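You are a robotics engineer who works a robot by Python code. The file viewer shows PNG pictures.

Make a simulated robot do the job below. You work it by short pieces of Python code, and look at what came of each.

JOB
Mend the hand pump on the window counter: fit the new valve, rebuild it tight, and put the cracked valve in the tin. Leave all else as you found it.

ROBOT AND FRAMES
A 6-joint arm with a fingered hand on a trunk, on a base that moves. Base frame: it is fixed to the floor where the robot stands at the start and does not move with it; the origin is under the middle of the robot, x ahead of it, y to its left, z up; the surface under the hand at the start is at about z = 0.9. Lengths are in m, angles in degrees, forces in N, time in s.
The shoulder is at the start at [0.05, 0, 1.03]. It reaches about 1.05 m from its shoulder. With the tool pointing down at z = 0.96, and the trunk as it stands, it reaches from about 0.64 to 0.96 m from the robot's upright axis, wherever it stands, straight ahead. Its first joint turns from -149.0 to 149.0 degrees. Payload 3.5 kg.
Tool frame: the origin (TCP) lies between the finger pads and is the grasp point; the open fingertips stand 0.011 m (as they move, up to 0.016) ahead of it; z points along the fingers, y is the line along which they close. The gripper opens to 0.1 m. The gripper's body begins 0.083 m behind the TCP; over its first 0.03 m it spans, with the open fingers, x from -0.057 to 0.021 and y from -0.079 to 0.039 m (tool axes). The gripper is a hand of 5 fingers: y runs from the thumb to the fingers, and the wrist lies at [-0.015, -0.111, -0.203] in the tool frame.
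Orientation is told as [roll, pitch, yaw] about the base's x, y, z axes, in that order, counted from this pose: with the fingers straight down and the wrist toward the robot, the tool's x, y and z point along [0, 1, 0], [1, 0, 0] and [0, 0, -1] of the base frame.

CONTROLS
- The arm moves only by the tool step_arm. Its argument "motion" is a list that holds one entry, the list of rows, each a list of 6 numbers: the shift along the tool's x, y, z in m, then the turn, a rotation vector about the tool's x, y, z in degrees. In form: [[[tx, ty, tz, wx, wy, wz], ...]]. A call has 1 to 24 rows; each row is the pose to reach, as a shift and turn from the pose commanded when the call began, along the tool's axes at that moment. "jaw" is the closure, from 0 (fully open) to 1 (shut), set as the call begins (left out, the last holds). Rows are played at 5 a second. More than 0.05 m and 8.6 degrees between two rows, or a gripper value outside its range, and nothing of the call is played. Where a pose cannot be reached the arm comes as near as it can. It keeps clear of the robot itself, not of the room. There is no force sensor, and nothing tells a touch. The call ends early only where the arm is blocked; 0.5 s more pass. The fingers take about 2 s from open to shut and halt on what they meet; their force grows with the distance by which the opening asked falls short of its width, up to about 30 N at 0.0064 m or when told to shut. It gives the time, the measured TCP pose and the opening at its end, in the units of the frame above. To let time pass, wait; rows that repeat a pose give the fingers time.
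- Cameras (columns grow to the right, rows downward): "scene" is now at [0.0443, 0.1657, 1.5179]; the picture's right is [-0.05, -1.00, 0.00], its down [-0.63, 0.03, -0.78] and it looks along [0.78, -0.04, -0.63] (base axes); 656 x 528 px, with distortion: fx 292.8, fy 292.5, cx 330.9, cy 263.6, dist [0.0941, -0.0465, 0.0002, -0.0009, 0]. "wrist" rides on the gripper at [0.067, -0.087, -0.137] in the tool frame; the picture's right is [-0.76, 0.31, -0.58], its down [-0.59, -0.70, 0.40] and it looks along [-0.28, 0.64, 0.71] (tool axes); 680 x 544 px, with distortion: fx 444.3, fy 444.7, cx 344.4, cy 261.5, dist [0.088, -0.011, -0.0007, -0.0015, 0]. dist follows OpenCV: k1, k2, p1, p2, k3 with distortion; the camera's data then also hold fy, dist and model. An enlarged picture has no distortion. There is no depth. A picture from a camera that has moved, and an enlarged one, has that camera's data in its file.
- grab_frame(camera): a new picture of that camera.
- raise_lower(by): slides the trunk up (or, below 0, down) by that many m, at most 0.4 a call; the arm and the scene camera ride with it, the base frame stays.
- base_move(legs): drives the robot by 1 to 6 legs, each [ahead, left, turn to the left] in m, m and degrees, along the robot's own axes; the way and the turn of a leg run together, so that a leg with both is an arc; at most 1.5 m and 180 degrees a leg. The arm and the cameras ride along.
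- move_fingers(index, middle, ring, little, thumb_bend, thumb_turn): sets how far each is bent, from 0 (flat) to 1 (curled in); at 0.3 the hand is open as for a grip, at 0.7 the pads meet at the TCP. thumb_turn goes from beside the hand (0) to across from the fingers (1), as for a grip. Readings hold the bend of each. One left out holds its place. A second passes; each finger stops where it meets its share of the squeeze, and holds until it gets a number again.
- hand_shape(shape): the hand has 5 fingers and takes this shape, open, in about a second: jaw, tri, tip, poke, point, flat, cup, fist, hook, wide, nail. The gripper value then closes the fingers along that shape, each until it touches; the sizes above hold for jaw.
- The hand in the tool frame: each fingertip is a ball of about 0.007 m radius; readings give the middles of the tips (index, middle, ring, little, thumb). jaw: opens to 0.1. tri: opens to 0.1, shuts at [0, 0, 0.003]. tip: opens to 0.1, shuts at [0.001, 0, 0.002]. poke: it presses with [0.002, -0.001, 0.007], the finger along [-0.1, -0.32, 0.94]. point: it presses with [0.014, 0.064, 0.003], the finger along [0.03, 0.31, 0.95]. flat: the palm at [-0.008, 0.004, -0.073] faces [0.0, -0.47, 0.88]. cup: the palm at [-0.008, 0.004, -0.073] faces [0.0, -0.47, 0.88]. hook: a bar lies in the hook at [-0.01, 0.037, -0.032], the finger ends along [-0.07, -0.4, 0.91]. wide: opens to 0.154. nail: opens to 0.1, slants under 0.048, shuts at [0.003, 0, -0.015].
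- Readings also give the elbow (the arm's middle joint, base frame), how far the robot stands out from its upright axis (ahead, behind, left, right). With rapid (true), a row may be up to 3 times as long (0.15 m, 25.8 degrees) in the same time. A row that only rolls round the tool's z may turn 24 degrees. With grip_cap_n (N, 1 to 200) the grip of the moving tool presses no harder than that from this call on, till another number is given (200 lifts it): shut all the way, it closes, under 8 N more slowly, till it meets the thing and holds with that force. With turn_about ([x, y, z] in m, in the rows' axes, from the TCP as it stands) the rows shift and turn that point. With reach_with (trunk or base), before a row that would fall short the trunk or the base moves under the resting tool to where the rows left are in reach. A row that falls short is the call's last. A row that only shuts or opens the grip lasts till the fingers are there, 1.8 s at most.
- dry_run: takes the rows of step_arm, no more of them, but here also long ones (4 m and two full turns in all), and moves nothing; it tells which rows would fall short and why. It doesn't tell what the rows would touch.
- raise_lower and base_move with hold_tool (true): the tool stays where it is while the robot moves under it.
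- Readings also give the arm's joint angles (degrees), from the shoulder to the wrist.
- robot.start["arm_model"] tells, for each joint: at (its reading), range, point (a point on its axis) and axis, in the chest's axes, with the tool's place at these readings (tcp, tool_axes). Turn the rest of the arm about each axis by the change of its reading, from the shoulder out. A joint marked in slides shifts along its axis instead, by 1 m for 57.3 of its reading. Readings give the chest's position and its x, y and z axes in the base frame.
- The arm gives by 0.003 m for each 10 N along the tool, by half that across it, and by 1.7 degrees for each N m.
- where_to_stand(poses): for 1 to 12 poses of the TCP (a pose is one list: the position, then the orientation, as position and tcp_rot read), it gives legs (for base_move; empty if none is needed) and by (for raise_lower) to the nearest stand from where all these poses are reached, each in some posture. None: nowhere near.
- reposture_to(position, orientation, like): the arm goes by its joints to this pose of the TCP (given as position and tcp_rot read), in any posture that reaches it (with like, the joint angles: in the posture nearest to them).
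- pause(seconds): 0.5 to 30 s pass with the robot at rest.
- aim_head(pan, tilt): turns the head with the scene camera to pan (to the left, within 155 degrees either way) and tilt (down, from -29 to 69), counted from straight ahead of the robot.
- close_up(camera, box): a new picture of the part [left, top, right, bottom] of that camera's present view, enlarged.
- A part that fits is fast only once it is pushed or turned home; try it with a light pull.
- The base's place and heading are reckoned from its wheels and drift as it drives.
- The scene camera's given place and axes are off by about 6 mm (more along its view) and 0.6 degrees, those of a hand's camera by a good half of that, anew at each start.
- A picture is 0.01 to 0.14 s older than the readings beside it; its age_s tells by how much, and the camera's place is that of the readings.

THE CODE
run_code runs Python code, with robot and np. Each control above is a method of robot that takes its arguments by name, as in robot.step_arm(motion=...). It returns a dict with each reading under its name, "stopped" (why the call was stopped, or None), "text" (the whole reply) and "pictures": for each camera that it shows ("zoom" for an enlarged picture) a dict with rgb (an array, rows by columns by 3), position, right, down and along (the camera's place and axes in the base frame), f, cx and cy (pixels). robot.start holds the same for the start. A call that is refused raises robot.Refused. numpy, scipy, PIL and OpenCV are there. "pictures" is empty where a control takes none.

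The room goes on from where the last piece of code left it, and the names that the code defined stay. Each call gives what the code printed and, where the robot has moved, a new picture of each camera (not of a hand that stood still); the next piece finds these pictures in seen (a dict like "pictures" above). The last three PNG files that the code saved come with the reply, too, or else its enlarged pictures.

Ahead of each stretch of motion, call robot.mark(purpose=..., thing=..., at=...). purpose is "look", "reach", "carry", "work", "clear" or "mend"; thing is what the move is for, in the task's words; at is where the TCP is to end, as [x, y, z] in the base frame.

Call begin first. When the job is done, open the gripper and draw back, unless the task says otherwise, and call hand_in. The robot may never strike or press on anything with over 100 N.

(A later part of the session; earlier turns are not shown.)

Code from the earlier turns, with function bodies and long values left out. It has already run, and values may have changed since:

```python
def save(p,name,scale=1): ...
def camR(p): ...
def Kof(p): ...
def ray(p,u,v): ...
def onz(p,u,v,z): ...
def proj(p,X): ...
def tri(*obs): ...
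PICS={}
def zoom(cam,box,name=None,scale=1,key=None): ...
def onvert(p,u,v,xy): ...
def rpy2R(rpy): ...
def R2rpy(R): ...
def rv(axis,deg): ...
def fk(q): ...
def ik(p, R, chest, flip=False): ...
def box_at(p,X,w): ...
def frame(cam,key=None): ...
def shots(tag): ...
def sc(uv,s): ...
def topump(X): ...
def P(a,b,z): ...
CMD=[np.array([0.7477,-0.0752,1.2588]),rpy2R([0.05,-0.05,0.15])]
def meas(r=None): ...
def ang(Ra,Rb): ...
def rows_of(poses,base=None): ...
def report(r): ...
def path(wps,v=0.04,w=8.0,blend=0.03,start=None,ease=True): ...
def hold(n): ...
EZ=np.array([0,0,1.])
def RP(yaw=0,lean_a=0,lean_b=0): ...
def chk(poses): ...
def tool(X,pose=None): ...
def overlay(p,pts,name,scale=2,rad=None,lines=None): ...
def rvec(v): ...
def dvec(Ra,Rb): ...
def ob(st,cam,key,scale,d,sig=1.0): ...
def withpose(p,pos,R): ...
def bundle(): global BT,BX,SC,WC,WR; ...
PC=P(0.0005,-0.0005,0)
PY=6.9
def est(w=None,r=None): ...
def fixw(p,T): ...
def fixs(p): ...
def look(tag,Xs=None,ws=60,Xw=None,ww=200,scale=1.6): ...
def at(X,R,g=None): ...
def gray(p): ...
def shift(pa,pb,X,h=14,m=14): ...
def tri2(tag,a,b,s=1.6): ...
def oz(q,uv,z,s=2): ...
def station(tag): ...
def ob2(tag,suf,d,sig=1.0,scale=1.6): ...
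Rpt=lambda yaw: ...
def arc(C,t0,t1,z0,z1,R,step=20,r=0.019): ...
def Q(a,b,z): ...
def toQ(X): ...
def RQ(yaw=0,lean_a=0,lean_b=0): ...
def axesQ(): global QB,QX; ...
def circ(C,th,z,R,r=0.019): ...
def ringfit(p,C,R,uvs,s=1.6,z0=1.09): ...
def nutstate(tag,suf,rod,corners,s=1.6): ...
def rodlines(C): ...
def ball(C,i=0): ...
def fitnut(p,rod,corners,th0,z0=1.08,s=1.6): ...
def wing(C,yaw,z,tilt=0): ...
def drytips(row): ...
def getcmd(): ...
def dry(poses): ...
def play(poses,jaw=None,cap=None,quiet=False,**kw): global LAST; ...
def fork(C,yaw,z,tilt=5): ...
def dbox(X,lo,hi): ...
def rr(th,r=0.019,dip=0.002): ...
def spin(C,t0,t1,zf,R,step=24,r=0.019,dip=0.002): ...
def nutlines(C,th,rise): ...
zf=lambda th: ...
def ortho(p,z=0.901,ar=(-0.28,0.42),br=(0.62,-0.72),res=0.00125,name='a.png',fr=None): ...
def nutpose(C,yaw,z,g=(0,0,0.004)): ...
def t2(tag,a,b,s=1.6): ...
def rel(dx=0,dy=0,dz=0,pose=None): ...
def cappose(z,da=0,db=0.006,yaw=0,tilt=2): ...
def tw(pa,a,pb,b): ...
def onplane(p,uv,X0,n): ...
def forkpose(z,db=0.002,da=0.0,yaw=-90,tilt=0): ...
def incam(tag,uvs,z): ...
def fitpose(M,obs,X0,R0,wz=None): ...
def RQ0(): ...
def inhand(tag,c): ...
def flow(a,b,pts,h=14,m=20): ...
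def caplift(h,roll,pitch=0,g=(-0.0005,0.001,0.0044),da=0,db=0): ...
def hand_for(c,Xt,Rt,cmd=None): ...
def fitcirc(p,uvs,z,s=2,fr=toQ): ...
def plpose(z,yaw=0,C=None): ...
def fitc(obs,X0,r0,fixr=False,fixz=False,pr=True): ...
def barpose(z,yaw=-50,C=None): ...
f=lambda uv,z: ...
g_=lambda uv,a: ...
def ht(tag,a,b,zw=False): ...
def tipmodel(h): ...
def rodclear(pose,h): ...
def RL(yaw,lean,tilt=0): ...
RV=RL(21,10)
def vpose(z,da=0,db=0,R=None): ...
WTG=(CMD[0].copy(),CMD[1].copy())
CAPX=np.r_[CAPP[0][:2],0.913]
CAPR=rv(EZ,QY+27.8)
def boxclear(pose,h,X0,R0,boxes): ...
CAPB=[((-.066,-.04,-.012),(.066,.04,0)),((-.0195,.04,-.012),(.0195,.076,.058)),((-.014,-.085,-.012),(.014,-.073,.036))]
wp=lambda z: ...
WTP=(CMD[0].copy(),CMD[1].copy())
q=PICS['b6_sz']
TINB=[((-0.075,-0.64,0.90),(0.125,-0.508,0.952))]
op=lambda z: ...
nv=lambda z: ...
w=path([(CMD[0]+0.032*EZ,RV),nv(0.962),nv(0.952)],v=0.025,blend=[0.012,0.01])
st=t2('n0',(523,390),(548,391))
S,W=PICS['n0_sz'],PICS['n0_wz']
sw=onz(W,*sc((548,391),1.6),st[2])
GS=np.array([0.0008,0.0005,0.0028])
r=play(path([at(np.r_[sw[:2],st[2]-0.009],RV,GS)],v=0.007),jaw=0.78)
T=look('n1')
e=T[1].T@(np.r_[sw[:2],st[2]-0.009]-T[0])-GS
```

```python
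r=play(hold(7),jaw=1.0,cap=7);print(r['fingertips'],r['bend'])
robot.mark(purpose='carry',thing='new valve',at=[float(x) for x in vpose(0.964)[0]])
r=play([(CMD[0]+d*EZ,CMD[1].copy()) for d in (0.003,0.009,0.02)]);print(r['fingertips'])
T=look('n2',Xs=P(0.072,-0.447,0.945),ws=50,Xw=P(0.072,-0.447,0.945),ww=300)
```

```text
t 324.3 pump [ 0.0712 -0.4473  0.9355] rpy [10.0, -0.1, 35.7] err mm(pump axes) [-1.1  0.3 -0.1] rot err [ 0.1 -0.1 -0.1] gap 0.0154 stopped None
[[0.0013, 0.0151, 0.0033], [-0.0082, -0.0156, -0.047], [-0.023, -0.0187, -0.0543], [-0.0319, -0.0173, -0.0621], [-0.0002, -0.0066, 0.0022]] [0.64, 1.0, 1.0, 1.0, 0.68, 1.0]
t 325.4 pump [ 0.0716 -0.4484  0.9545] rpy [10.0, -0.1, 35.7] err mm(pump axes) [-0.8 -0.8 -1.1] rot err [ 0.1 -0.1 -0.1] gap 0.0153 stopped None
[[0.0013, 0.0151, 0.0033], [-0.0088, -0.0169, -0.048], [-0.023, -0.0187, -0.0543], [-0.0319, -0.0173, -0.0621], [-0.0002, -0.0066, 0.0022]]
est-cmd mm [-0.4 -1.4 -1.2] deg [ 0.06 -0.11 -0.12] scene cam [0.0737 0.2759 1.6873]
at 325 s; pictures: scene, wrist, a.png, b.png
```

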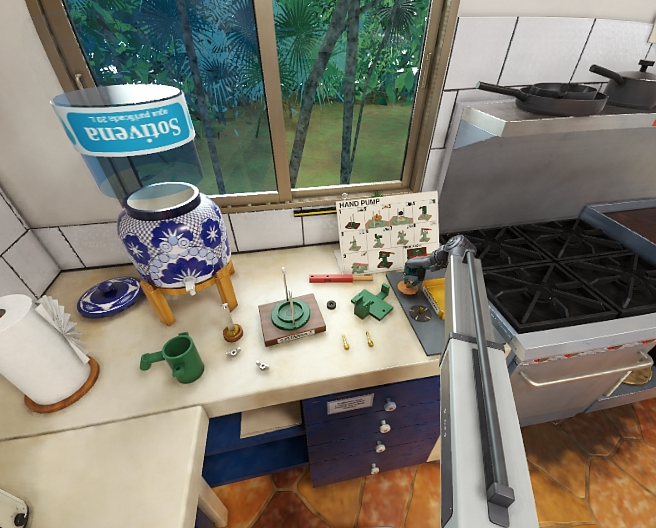

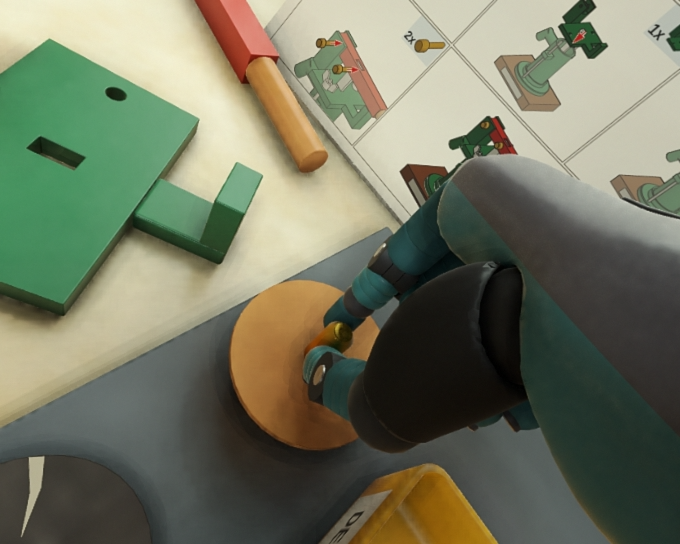

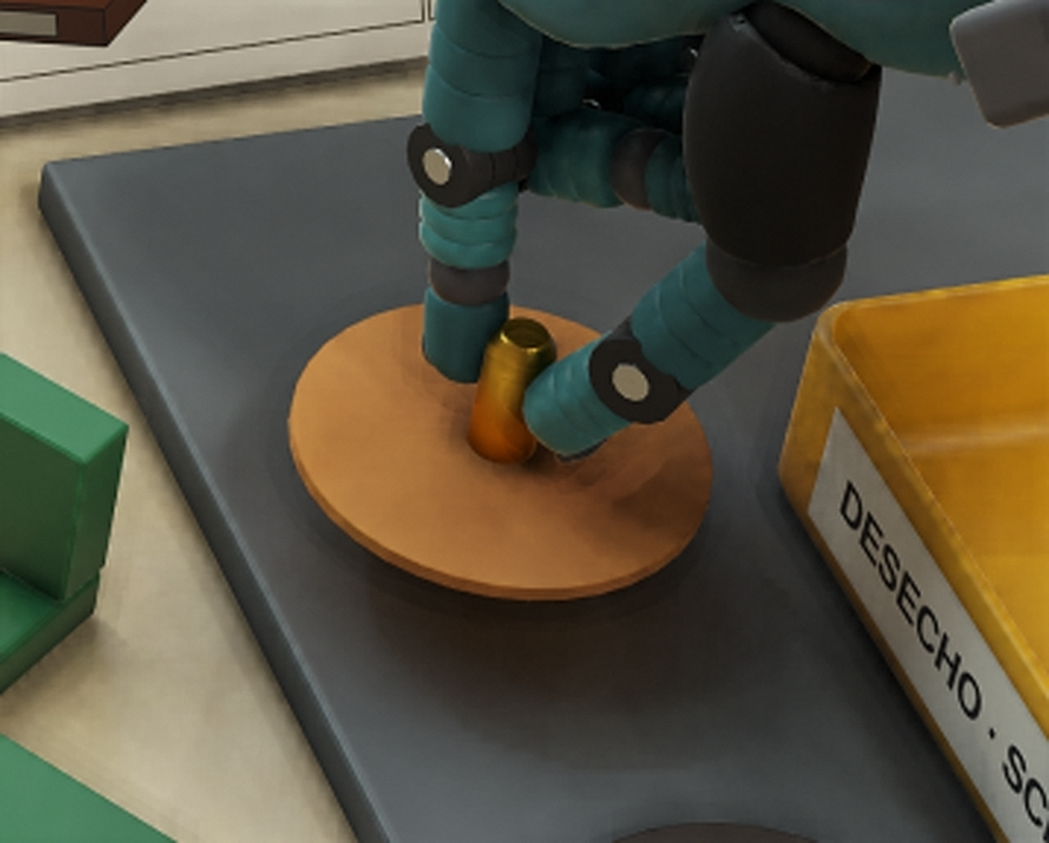

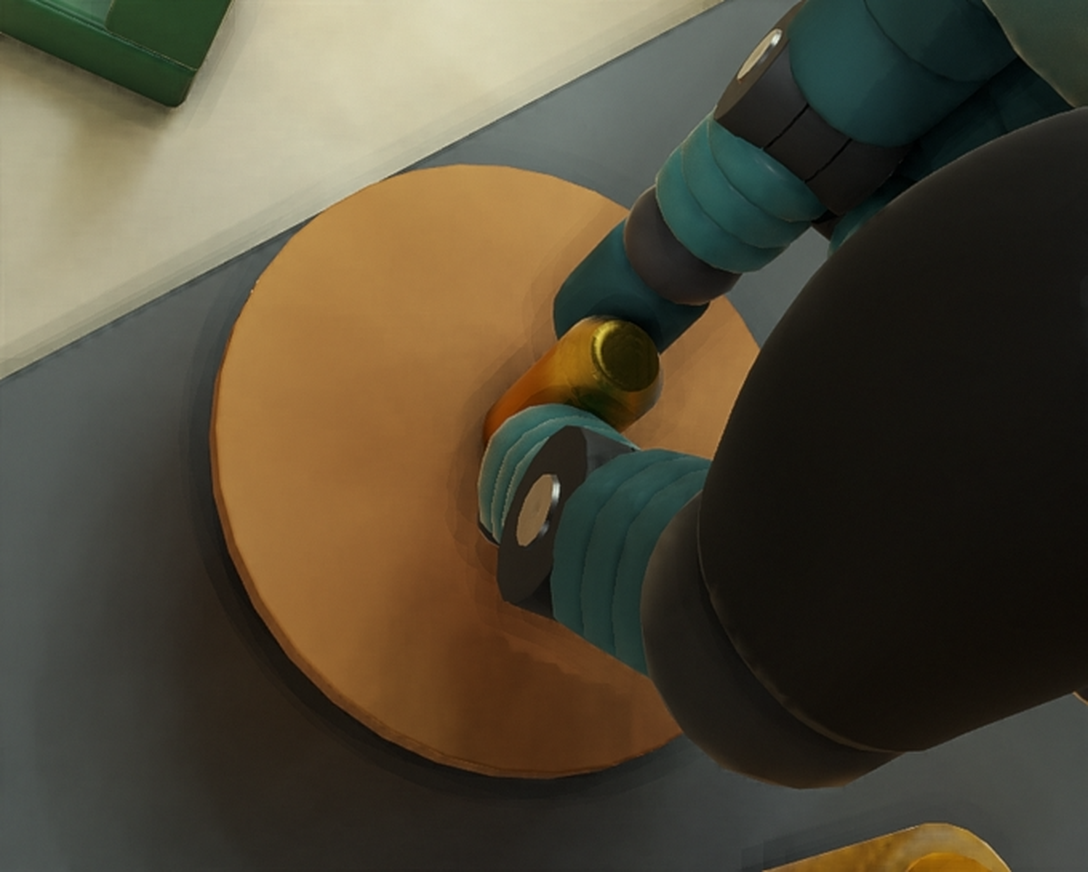

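```python
S,W=PICS['n2_sz'],PICS['n2_wz'];T=W['T']
Xn,_=fitc([(S,1.6,[(290,425),(420,304),(711,475),(540,588),(350,530),(335,335),(650,567)]),(W,1.6,[(217,430),(470,164),(290,240),(620,205),(300,660),(520,769),(660,745),(750,335)])],P(0.072,-0.446,0.935),0.0365)
GD=T[1].T@(Xn-T[0]);print(GD,T[1].T@(t2('n2',(524,333),(625,355))-T[0]))
dp=lambda z,da=0,db=0:at(Q(da,db,z),RV,GD)
w=path([(CMD[0]+0.07*EZ,RV),dp(1.0,0,-0.10),dp(0.99,0,-0.0008),dp(0.965,0,-0.0008)],v=0.034,blend=[0.05,0.04,0.012])
for ps in w: print(toQ(tool(GD,ps)),min(rodclear(ps,0.015)[:2]))
r=play(w);print(r['fingertips'])
T=look('n3',Xs=Q(0,0,0.96),ws=55,Xw=Q(0,0,0.96),ww=340)
```

```text
Q [-0.006  -0.441   0.9342] P [ 0.0773 -0.4454  0.9342] r 0.0368 res 0.65
Q [-0.0064 -0.441   0.9608] tool [ 0.0018  0.006  -0.0061] [0.0, 0.0]
[-0.003   0.0063  0.02  ] [ 0.0018  0.006  -0.0061]
[-0.0055 -0.4397  0.9535] (0.4134, 'cam')
[-0.0054 -0.4364  0.986 ] (0.4135, 'cam')
[-0.005  -0.4097  1.0031] (0.3902, 'cam')
[-0.0045 -0.3768  1.0044] (0.3585, 'cam')
[-0.0039 -0.3438  1.0038] (0.3266, 'cam')
[-0.0034 -0.3108  1.0033] (0.2941, 'idx')
[-0.0029 -0.2778  1.0028] (0.2613, 'idx')
[-0.0023 -0.2449  1.0023] (0.2285, 'idx')
[-0.0018 -0.2119  1.0018] (0.1957, 'idx')
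[-0.0013 -0.1789  1.0012] (0.1631, 'idx')
[-0.0007 -0.1459  1.0007] (0.1306, 'idx')
[-0.0003 -0.113   0.9998] (0.0984, 'idx')
[-0.     -0.08    0.9978] (0.067, 'idx')
[-0.     -0.0472  0.9947] (0.0375, 'idx')
[-0.     -0.0144  0.9914] (0.0156, 'idx')
[-0.     -0.0008  0.9765] (0.0089, 'thenar')
[-0.     -0.0008  0.965 ] (0.0089, 'thenar')
t 329.1 pump [ 0.016  -0.0113  0.9845] rpy [10.0, -0.1, 35.7] err mm(pump axes) [-1.1  0.8 -0.7] rot err [ 0.1 -0.1 -0.1] gap 0.0153 stopped None
[[0.0013, 0.0151, 0.0033], [-0.0088, -0.0169, -0.048], [-0.023, -0.0187, -0.0543], [-0.0319, -0.0173, -0.0621], [-0.0002, -0.0066, 0.0022]]
est-cmd mm [-1.   0.6  0.2] deg [ 0.04 -0.04 -0.1 ] scene cam [0.0734 0.2775 1.6872]
at 329 s; pictures: scene, wrist, a.png, b.png
```

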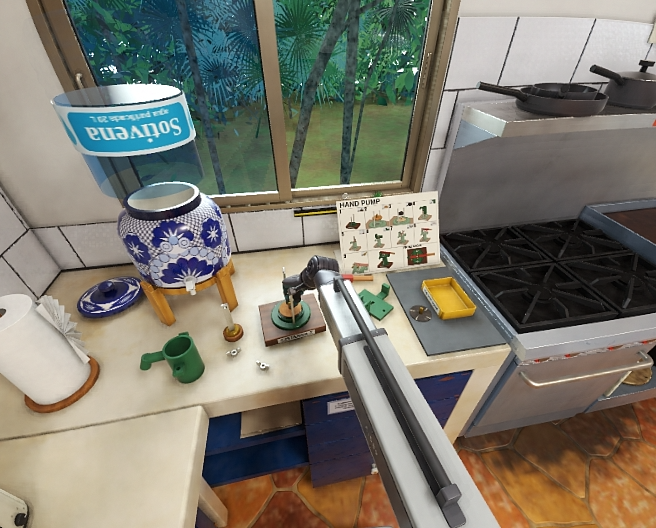

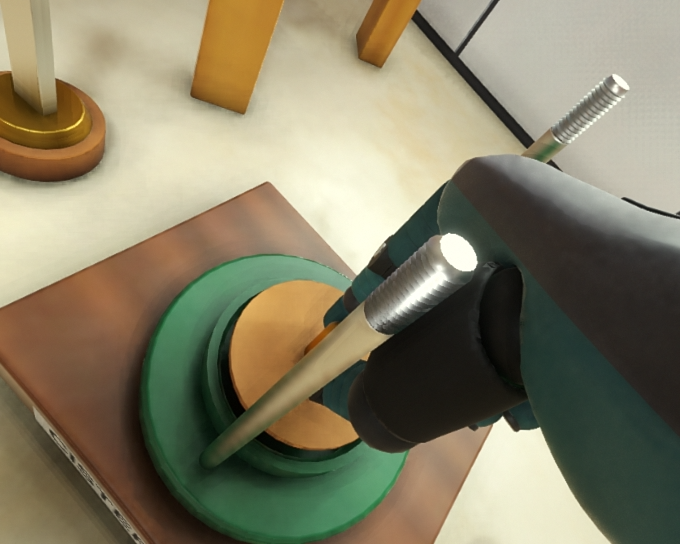

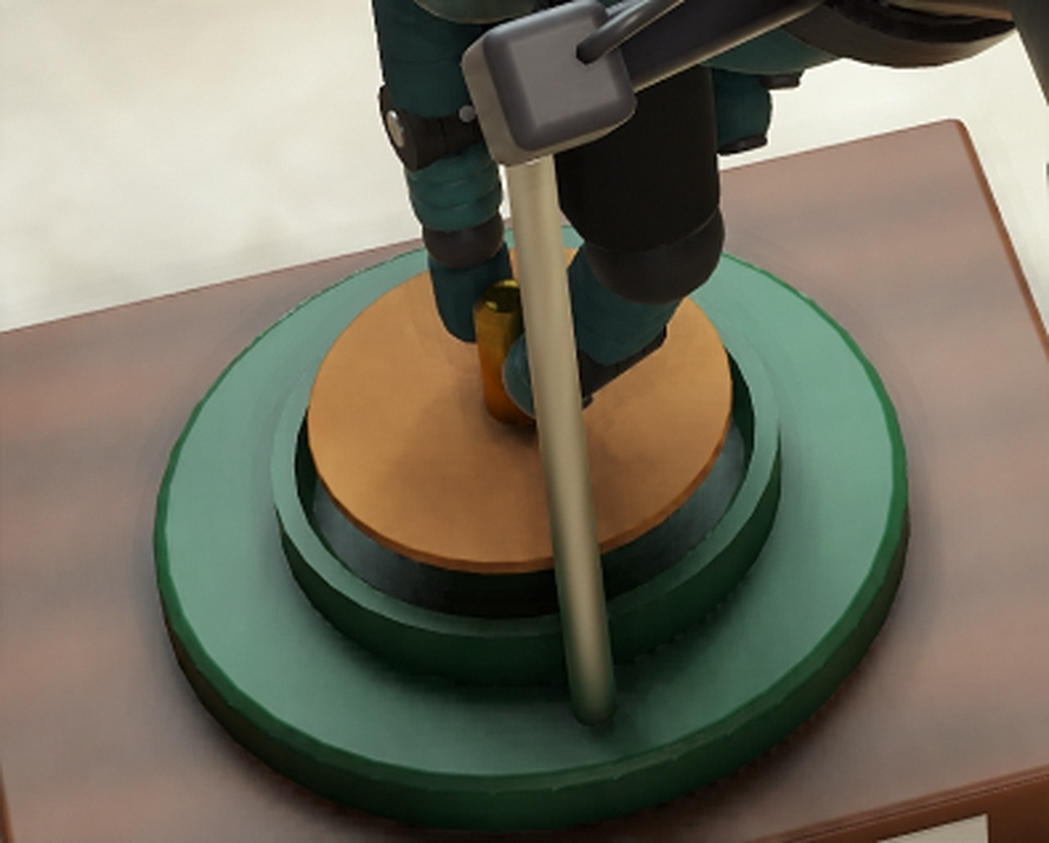

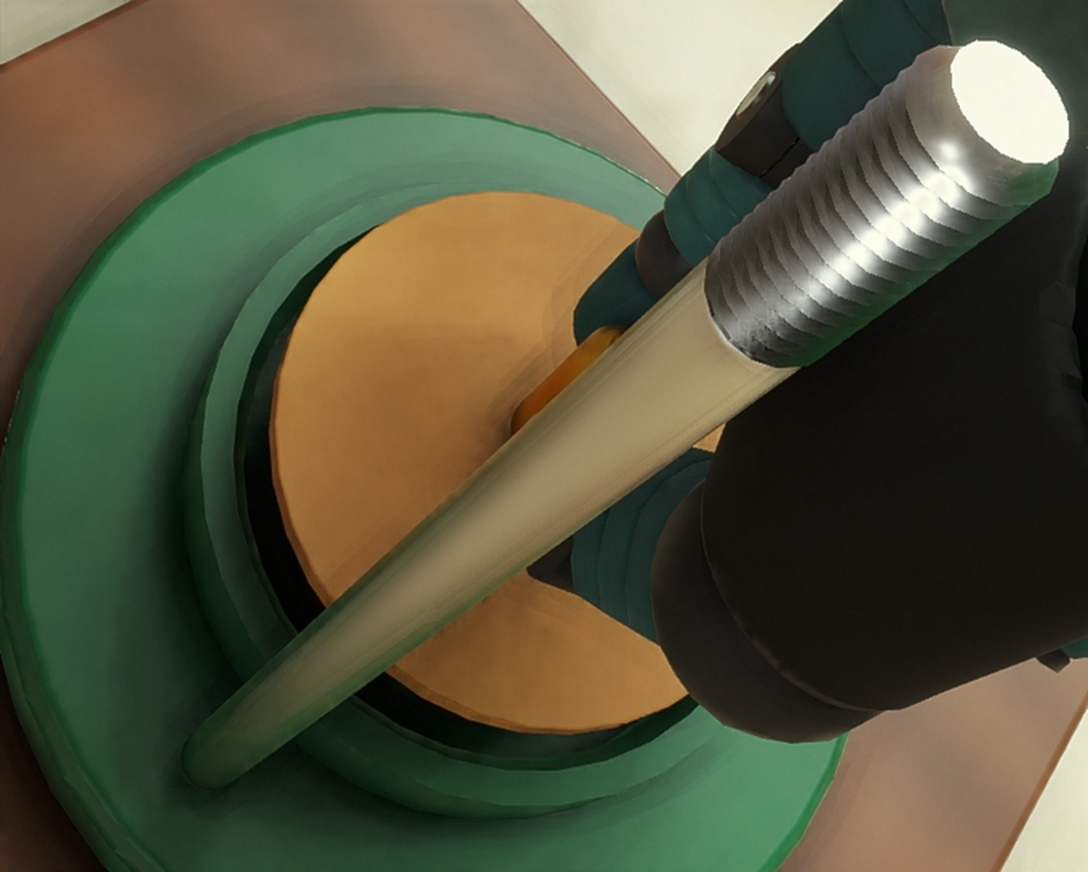

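```python
S,W=PICS['n3_sz'],PICS['n3_wz'];T=W['T']
Xd,_=fitc([(S,1.6,[(308,420),(732,390),(505,561),(380,528),(660,510),(350,320),(700,310)]),(W,1.6,[(275,430),(505,192),(340,262),(620,220),(320,580),(540,727),(660,708),(420,680)])],Q(0,0,0.965),0.0366)
Xs_,_=fitc([(S,1.6,[(293,465),(754,435),(520,616),(370,577),(680,565),(735,362)]),(W,1.6,[(233,470),(262,340),(330,252),(270,600),(520,769),(400,735),(650,740)])],Q(0,0,0.9545),0.04)
e=Xs_-Xd;print(toQ(Xs_)-toQ(Xd))
dz=(Xd[2]-Xs_[2])+0.0077
tg=CMD[0]+np.r_[e[:2],0]
r=play([(tg-d*EZ,RV) for d in (0.004,0.010,dz-0.003,dz)])
T=look('n4',Xs=Q(0,0,0.95),ws=55,Xw=Q(0,0,0.95),ww=340)
```

```text
Q [-0.0021 -0.0002  0.9677] P [ 0.0202 -0.0082  0.9677] r 0.0362 res 0.86
Q [-0.0009 -0.0004  0.9559] P [ 0.0214 -0.0083  0.9559] r 0.0397 res 1.01
[ 0.0012 -0.0002 -0.0119]
t 330.5 pump [ 0.0171 -0.0117  0.9641] rpy [10.0, -0.1, 35.7] err mm(pump axes) [-1.2  0.5 -1.6] rot err [ 0.1 -0.1 -0.1] gap 0.0156 stopped None
est-cmd mm [-0.7  0.7 -1.5] deg [ 0.02 -0.09 -0.13] scene cam [0.0733 0.2775 1.6872]
at 331 s; pictures: scene, wrist, a.png, b.png
```

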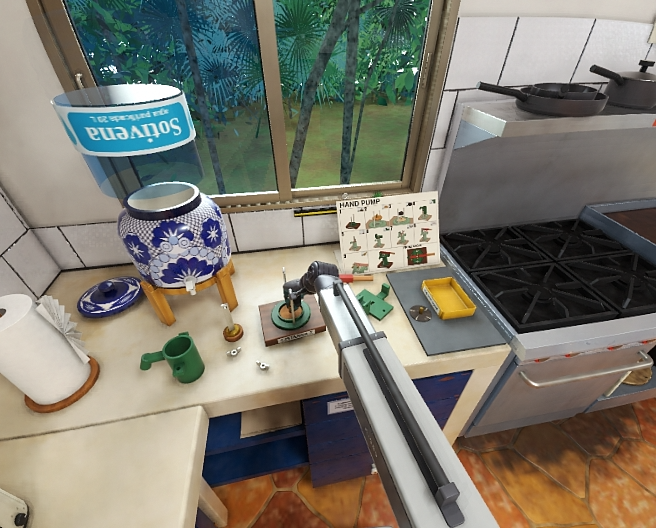

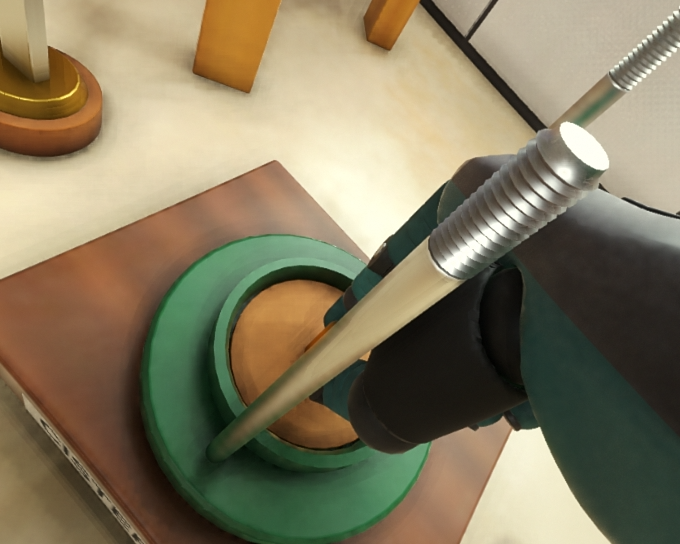

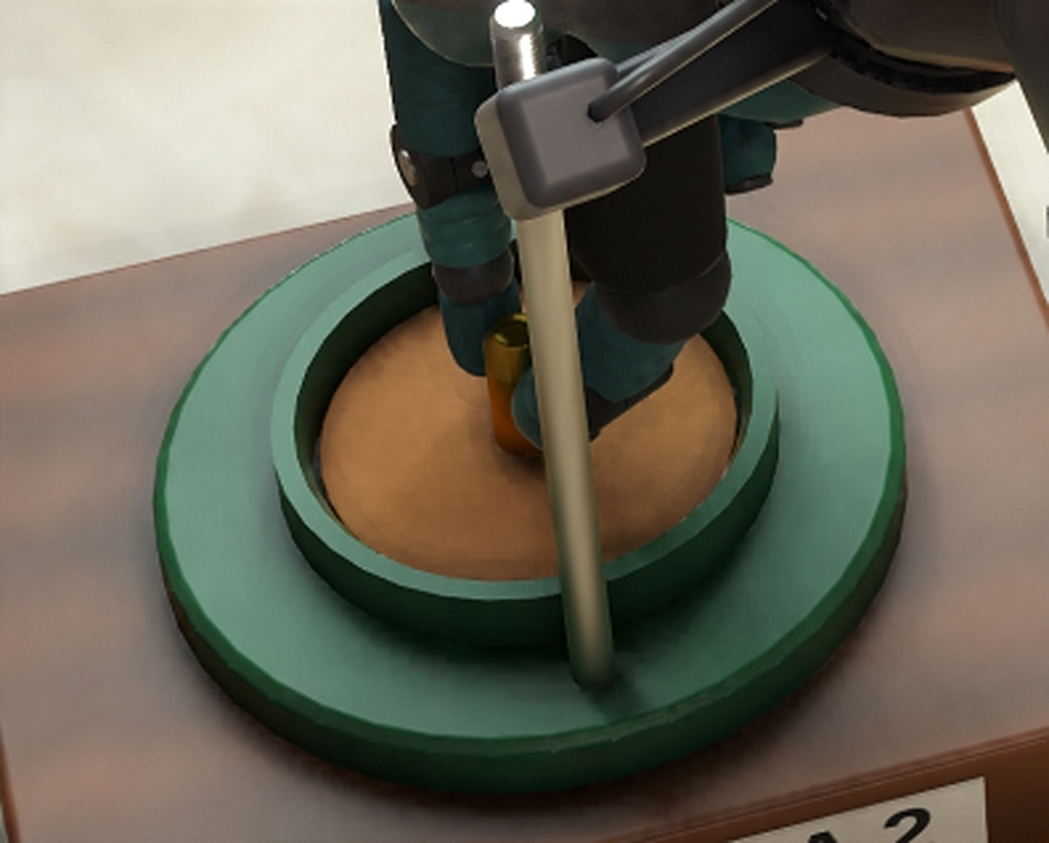

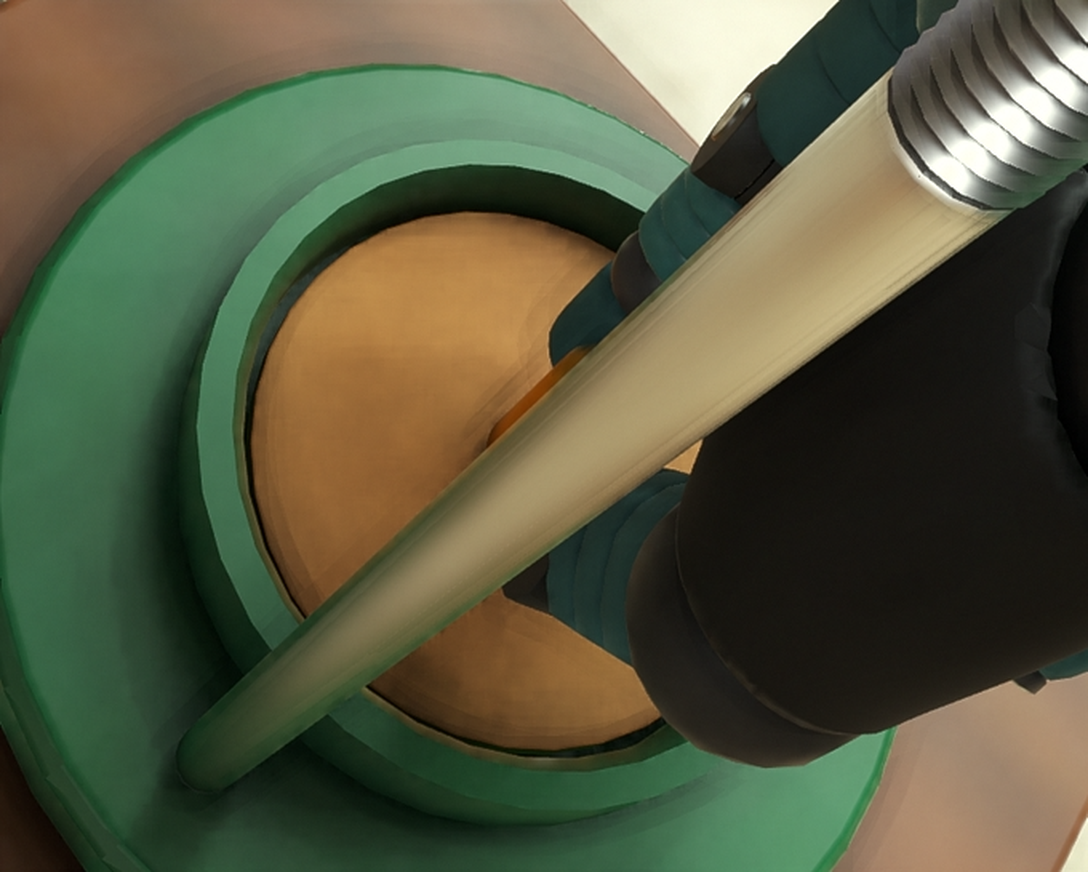

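```python
r=play([(CMD[0]-0.002*EZ,RV)])
robot.mark(purpose='clear',thing='new valve',at=[float(x) for x in CMD[0]+0.03*EZ])
r=play([(CMD[0]+0.001*EZ,RV)]*3,jaw=0.70);print(r['fingertips'],r['finger_gap'])
assert r['finger_gap']>0.02
wp2=lambda h:(WTP[0]+h*EZ,RV)
robot.mark(purpose='reach',thing='valve weight',at=[float(x) for x in WTP[0]])
w=path([(CMD[0]+0.035*EZ+0.003*QX,RV),vpose(0.995,-0.001,-0.085),wp2(0.07),wp2(0.022)],v=0.028,blend=[0.015,0.04,0.04])
print(len(w),min(min(rodclear(ps,0.028)[:2]) for ps in w))
r=play(w,jaw=0.60);print(r['fingertips'])
T=look('w6',Xs=Q(0,0,0.95),ws=55,Xw=P(0.065,-0.158,0.915),ww=260)
```

```text
t 331.2 pump [ 0.0173 -0.0114  0.9636] rpy [10.0, -0.1, 35.7] err mm(pump axes) [-1.   0.7 -0.1] rot err [ 0.1 -0.1 -0.1] gap 0.0159 stopped None
t 332.3 pump [ 0.017  -0.0121  0.9641] rpy [10.0, -0.1, 35.7] err mm(pump axes) [-1.3  0.1 -0.6] rot err [ 0.1 -0.1 -0.1] gap 0.0251 stopped None
[[0.0, 0.0249, 0.004], [-0.0086, -0.0147, -0.0435], [-0.0235, -0.0183, -0.0495], [-0.032, -0.0176, -0.0579], [-0.0003, -0.018, 0.0037]] 0.0251
10 (0.009, 'idx')
t 334.7 pump [ 0.0667 -0.1571  0.9342] rpy [10.0, -0.1, 35.7] err mm(pump axes) [ 1.1  1.9 -2.7] rot err [ 0.1 -0.1 -0.1] gap 0.0334 stopped None
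[[-0.0002, 0.0266, 0.0044], [-0.0072, -0.0119, -0.0323], [-0.0231, -0.0171, -0.0413], [-0.0327, -0.0159, -0.0489], [-0.0004, -0.0276, 0.002]]
est-cmd mm [ 0.9  1.  -2.4] deg [ 0.06 -0.1  -0.12] scene cam [0.0735 0.277  1.6872]
at 337 s; pictures: scene, wrist, a.png, b.png
```

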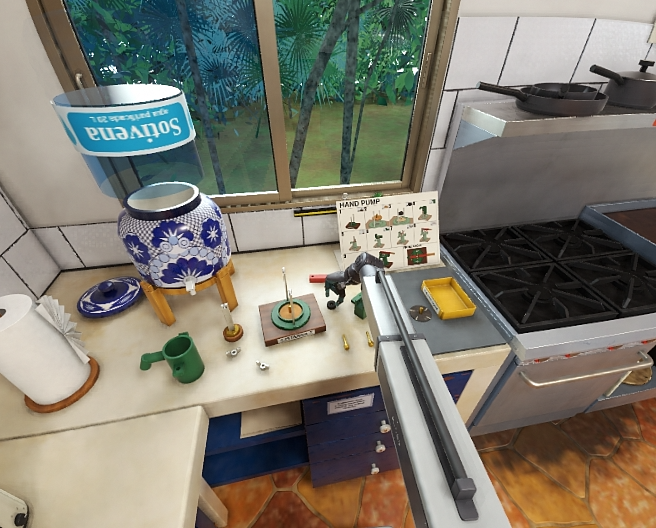

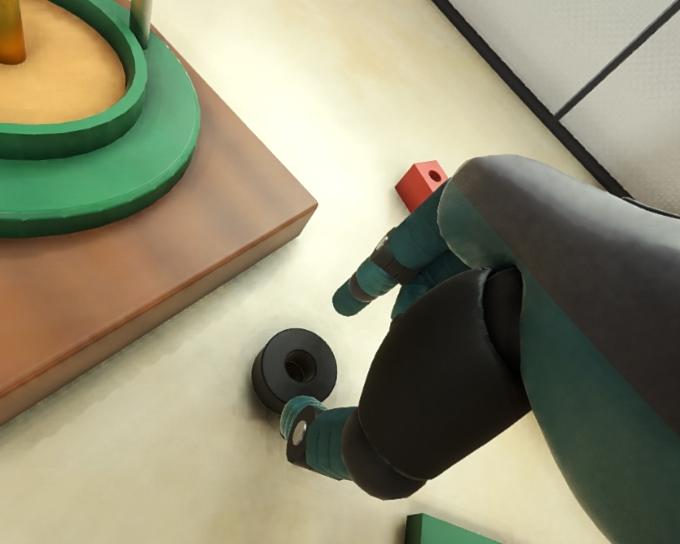

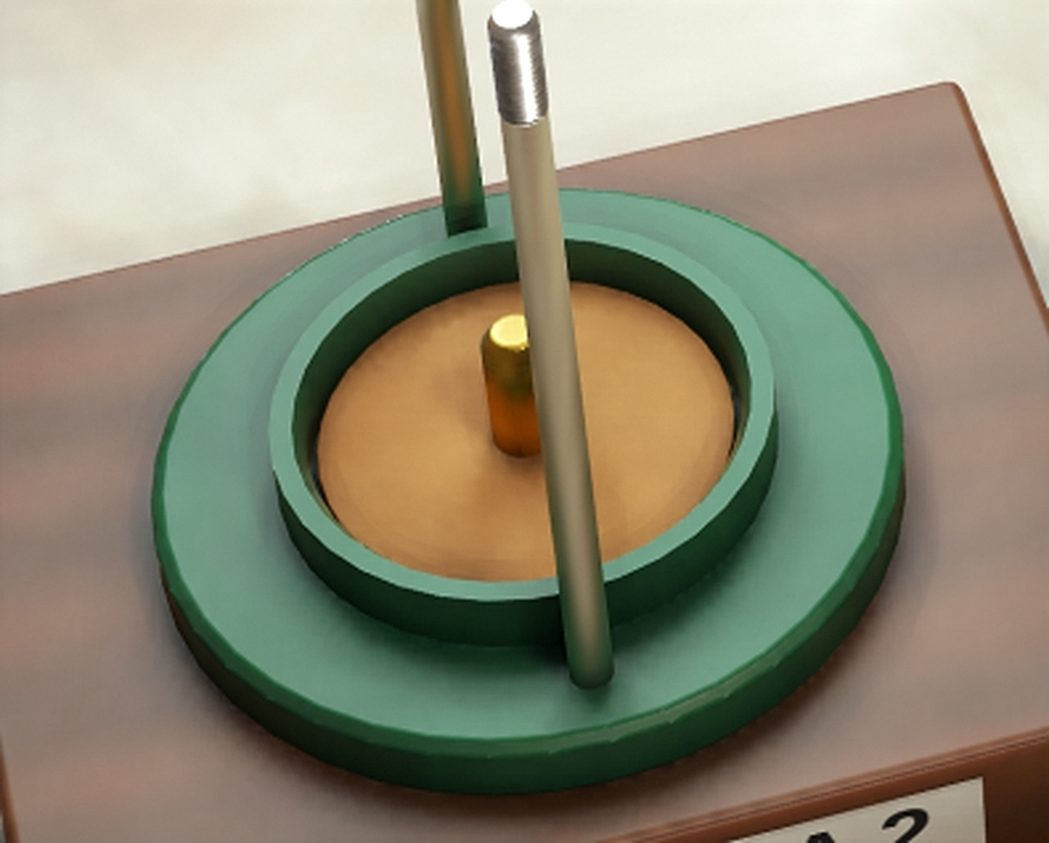

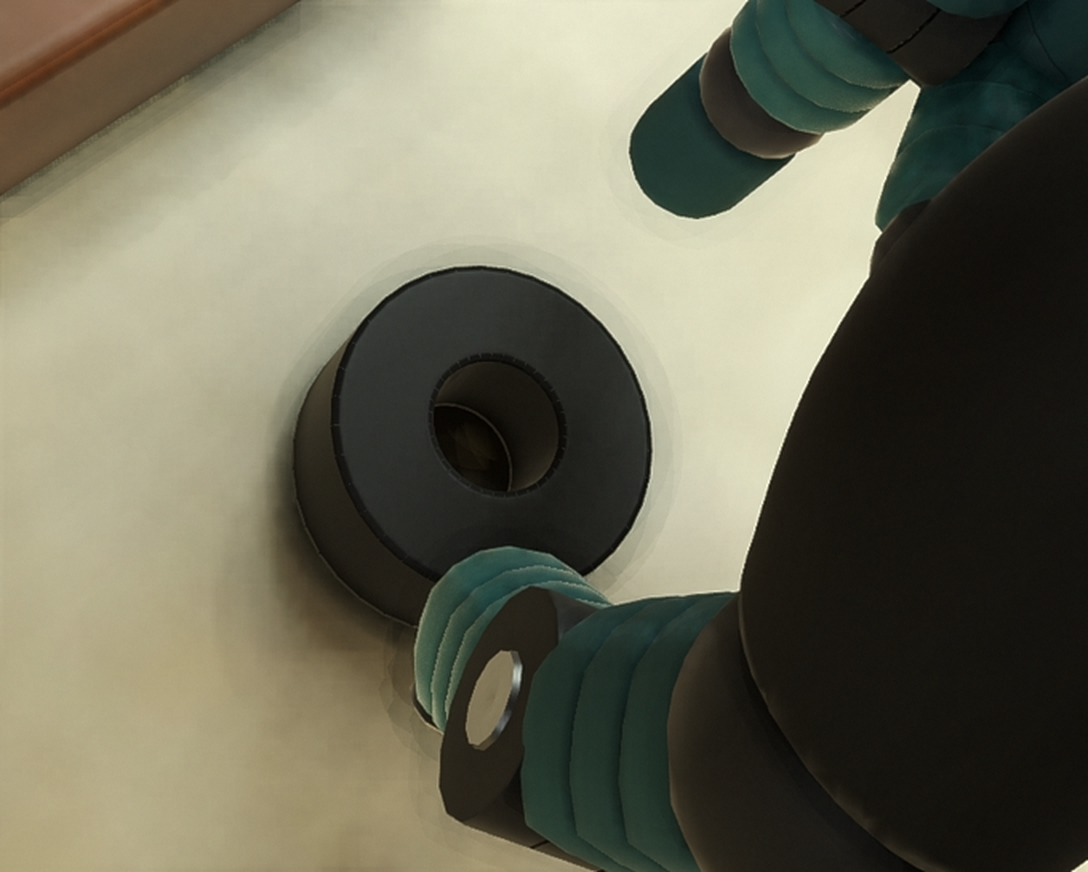

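```python
W=PICS['w6_wz'];T=W['T']
for z in (0.9135,0.915,0.9165):
    X,rr_=fitc([(W,1.6,[(337,410),(480,267),(651,440),(370,318),(590,315),(620,540),(375,525)])],P(0.066,-0.158,z),0.017,False,True)
X,_=fitc([(W,1.6,[(337,410),(480,267),(651,440),(370,318),(590,315),(620,540),(375,525)])],P(0.066,-0.158,0.915),0.017,False,True)
GW=np.array([0.0005,-0.0008,0.0035])
tgt=at(np.r_[X[:2],0.9112],RV,GW)
tgt=(tgt[0]-0.5*(T[0]-CMD[0])*[1,1,0],RV)
r=play(path([tgt],v=0.008))
T=look('w7');print(T[1].T@(X-T[0]),T[0][2])
```

```text
Q [ 0.0203 -0.1506  0.9135] P [ 0.0632 -0.1541  0.9135] r 0.0166 res 0.13
Q [ 0.0195 -0.1506  0.915 ] P [ 0.0624 -0.1542  0.915 ] r 0.0165 res 0.13
Q [ 0.0187 -0.1506  0.9165] P [ 0.0615 -0.1543  0.9165] r 0.0163 res 0.13
Q [ 0.0195 -0.1506  0.915 ] P [ 0.0624 -0.1542  0.915 ] r 0.0165 res 0.13
t 340.6 pump [ 0.0629 -0.1542  0.9144] rpy [10.0, -0.1, 35.7] err mm(pump axes) [-0.2  1.  -0.2] rot err [ 0.1 -0.1 -0.1] gap 0.0334 stopped None
est-cmd mm [ 0.1 -0.2 -0.7] deg [ 0.05 -0.1  -0.1 ] scene cam [0.0735 0.277  1.6872]
[ 0.0017 -0.0002 -0.0009] 0.9138464287806943
at 341 s; pictures: scene, wrist
```

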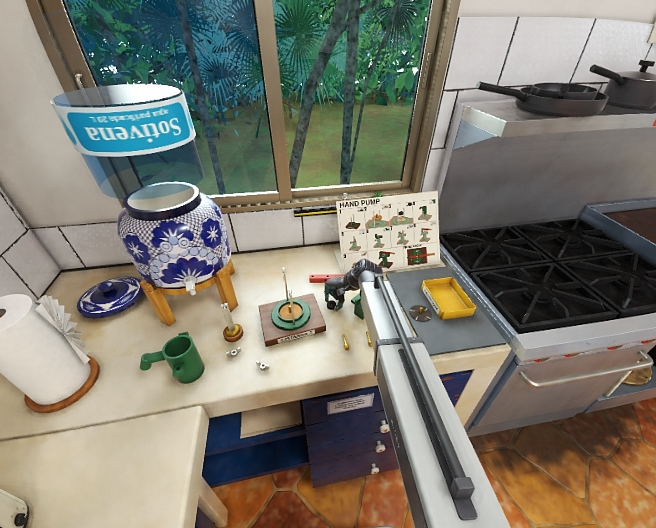

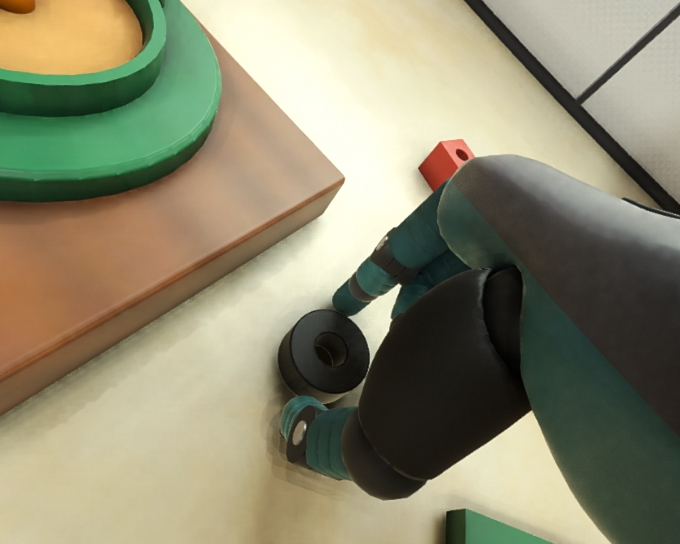

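```python
r=play(hold(6),jaw=1.0,cap=10);print(r['fingertips'],r['finger_gap'])
assert r['finger_gap']>0.02
robot.mark(purpose='carry',thing='valve weight',at=[float(x) for x in WTG[0]])
r=play([(CMD[0]+d*EZ,RV) for d in (0.003,0.009,0.02)]);print(r['fingertips'])
T=look('w8',Xs=tool((0,0,0.003)),ws=45,Xw=tool((0,0,0.003)),ww=240)
```

```text
t 345.7 pump [ 0.063  -0.1542  0.9143] rpy [10.0, -0.1, 35.7] err mm(pump axes) [-0.1  1.  -0.3] rot err [ 0.1 -0.1 -0.1] gap 0.0323 stopped None
[[0.0002, 0.0186, 0.0029], [-0.0084, -0.0156, -0.0485], [-0.0235, -0.0199, -0.0545], [-0.0326, -0.0163, -0.0612], [0.0, -0.0242, 0.0027]] 0.0323
t 346.8 pump [ 0.0637 -0.1544  0.9334] rpy [10.0, -0.1, 35.7] err mm(pump axes) [ 0.5  0.8 -1.2] rot err [ 0.1 -0.1 -0.1] gap 0.0323 stopped None
[[0.0002, 0.0186, 0.0029], [-0.008, -0.0149, -0.0487], [-0.0235, -0.0199, -0.0545], [-0.0326, -0.0163, -0.0612], [0.0, -0.0242, 0.0027]]
est-cmd mm [ 0.3 -0.2 -1.2] deg [ 0.05 -0.1  -0.12] scene cam [0.0736 0.277  1.6872]
at 347 s; pictures: scene, wrist, a.png, b.png
```

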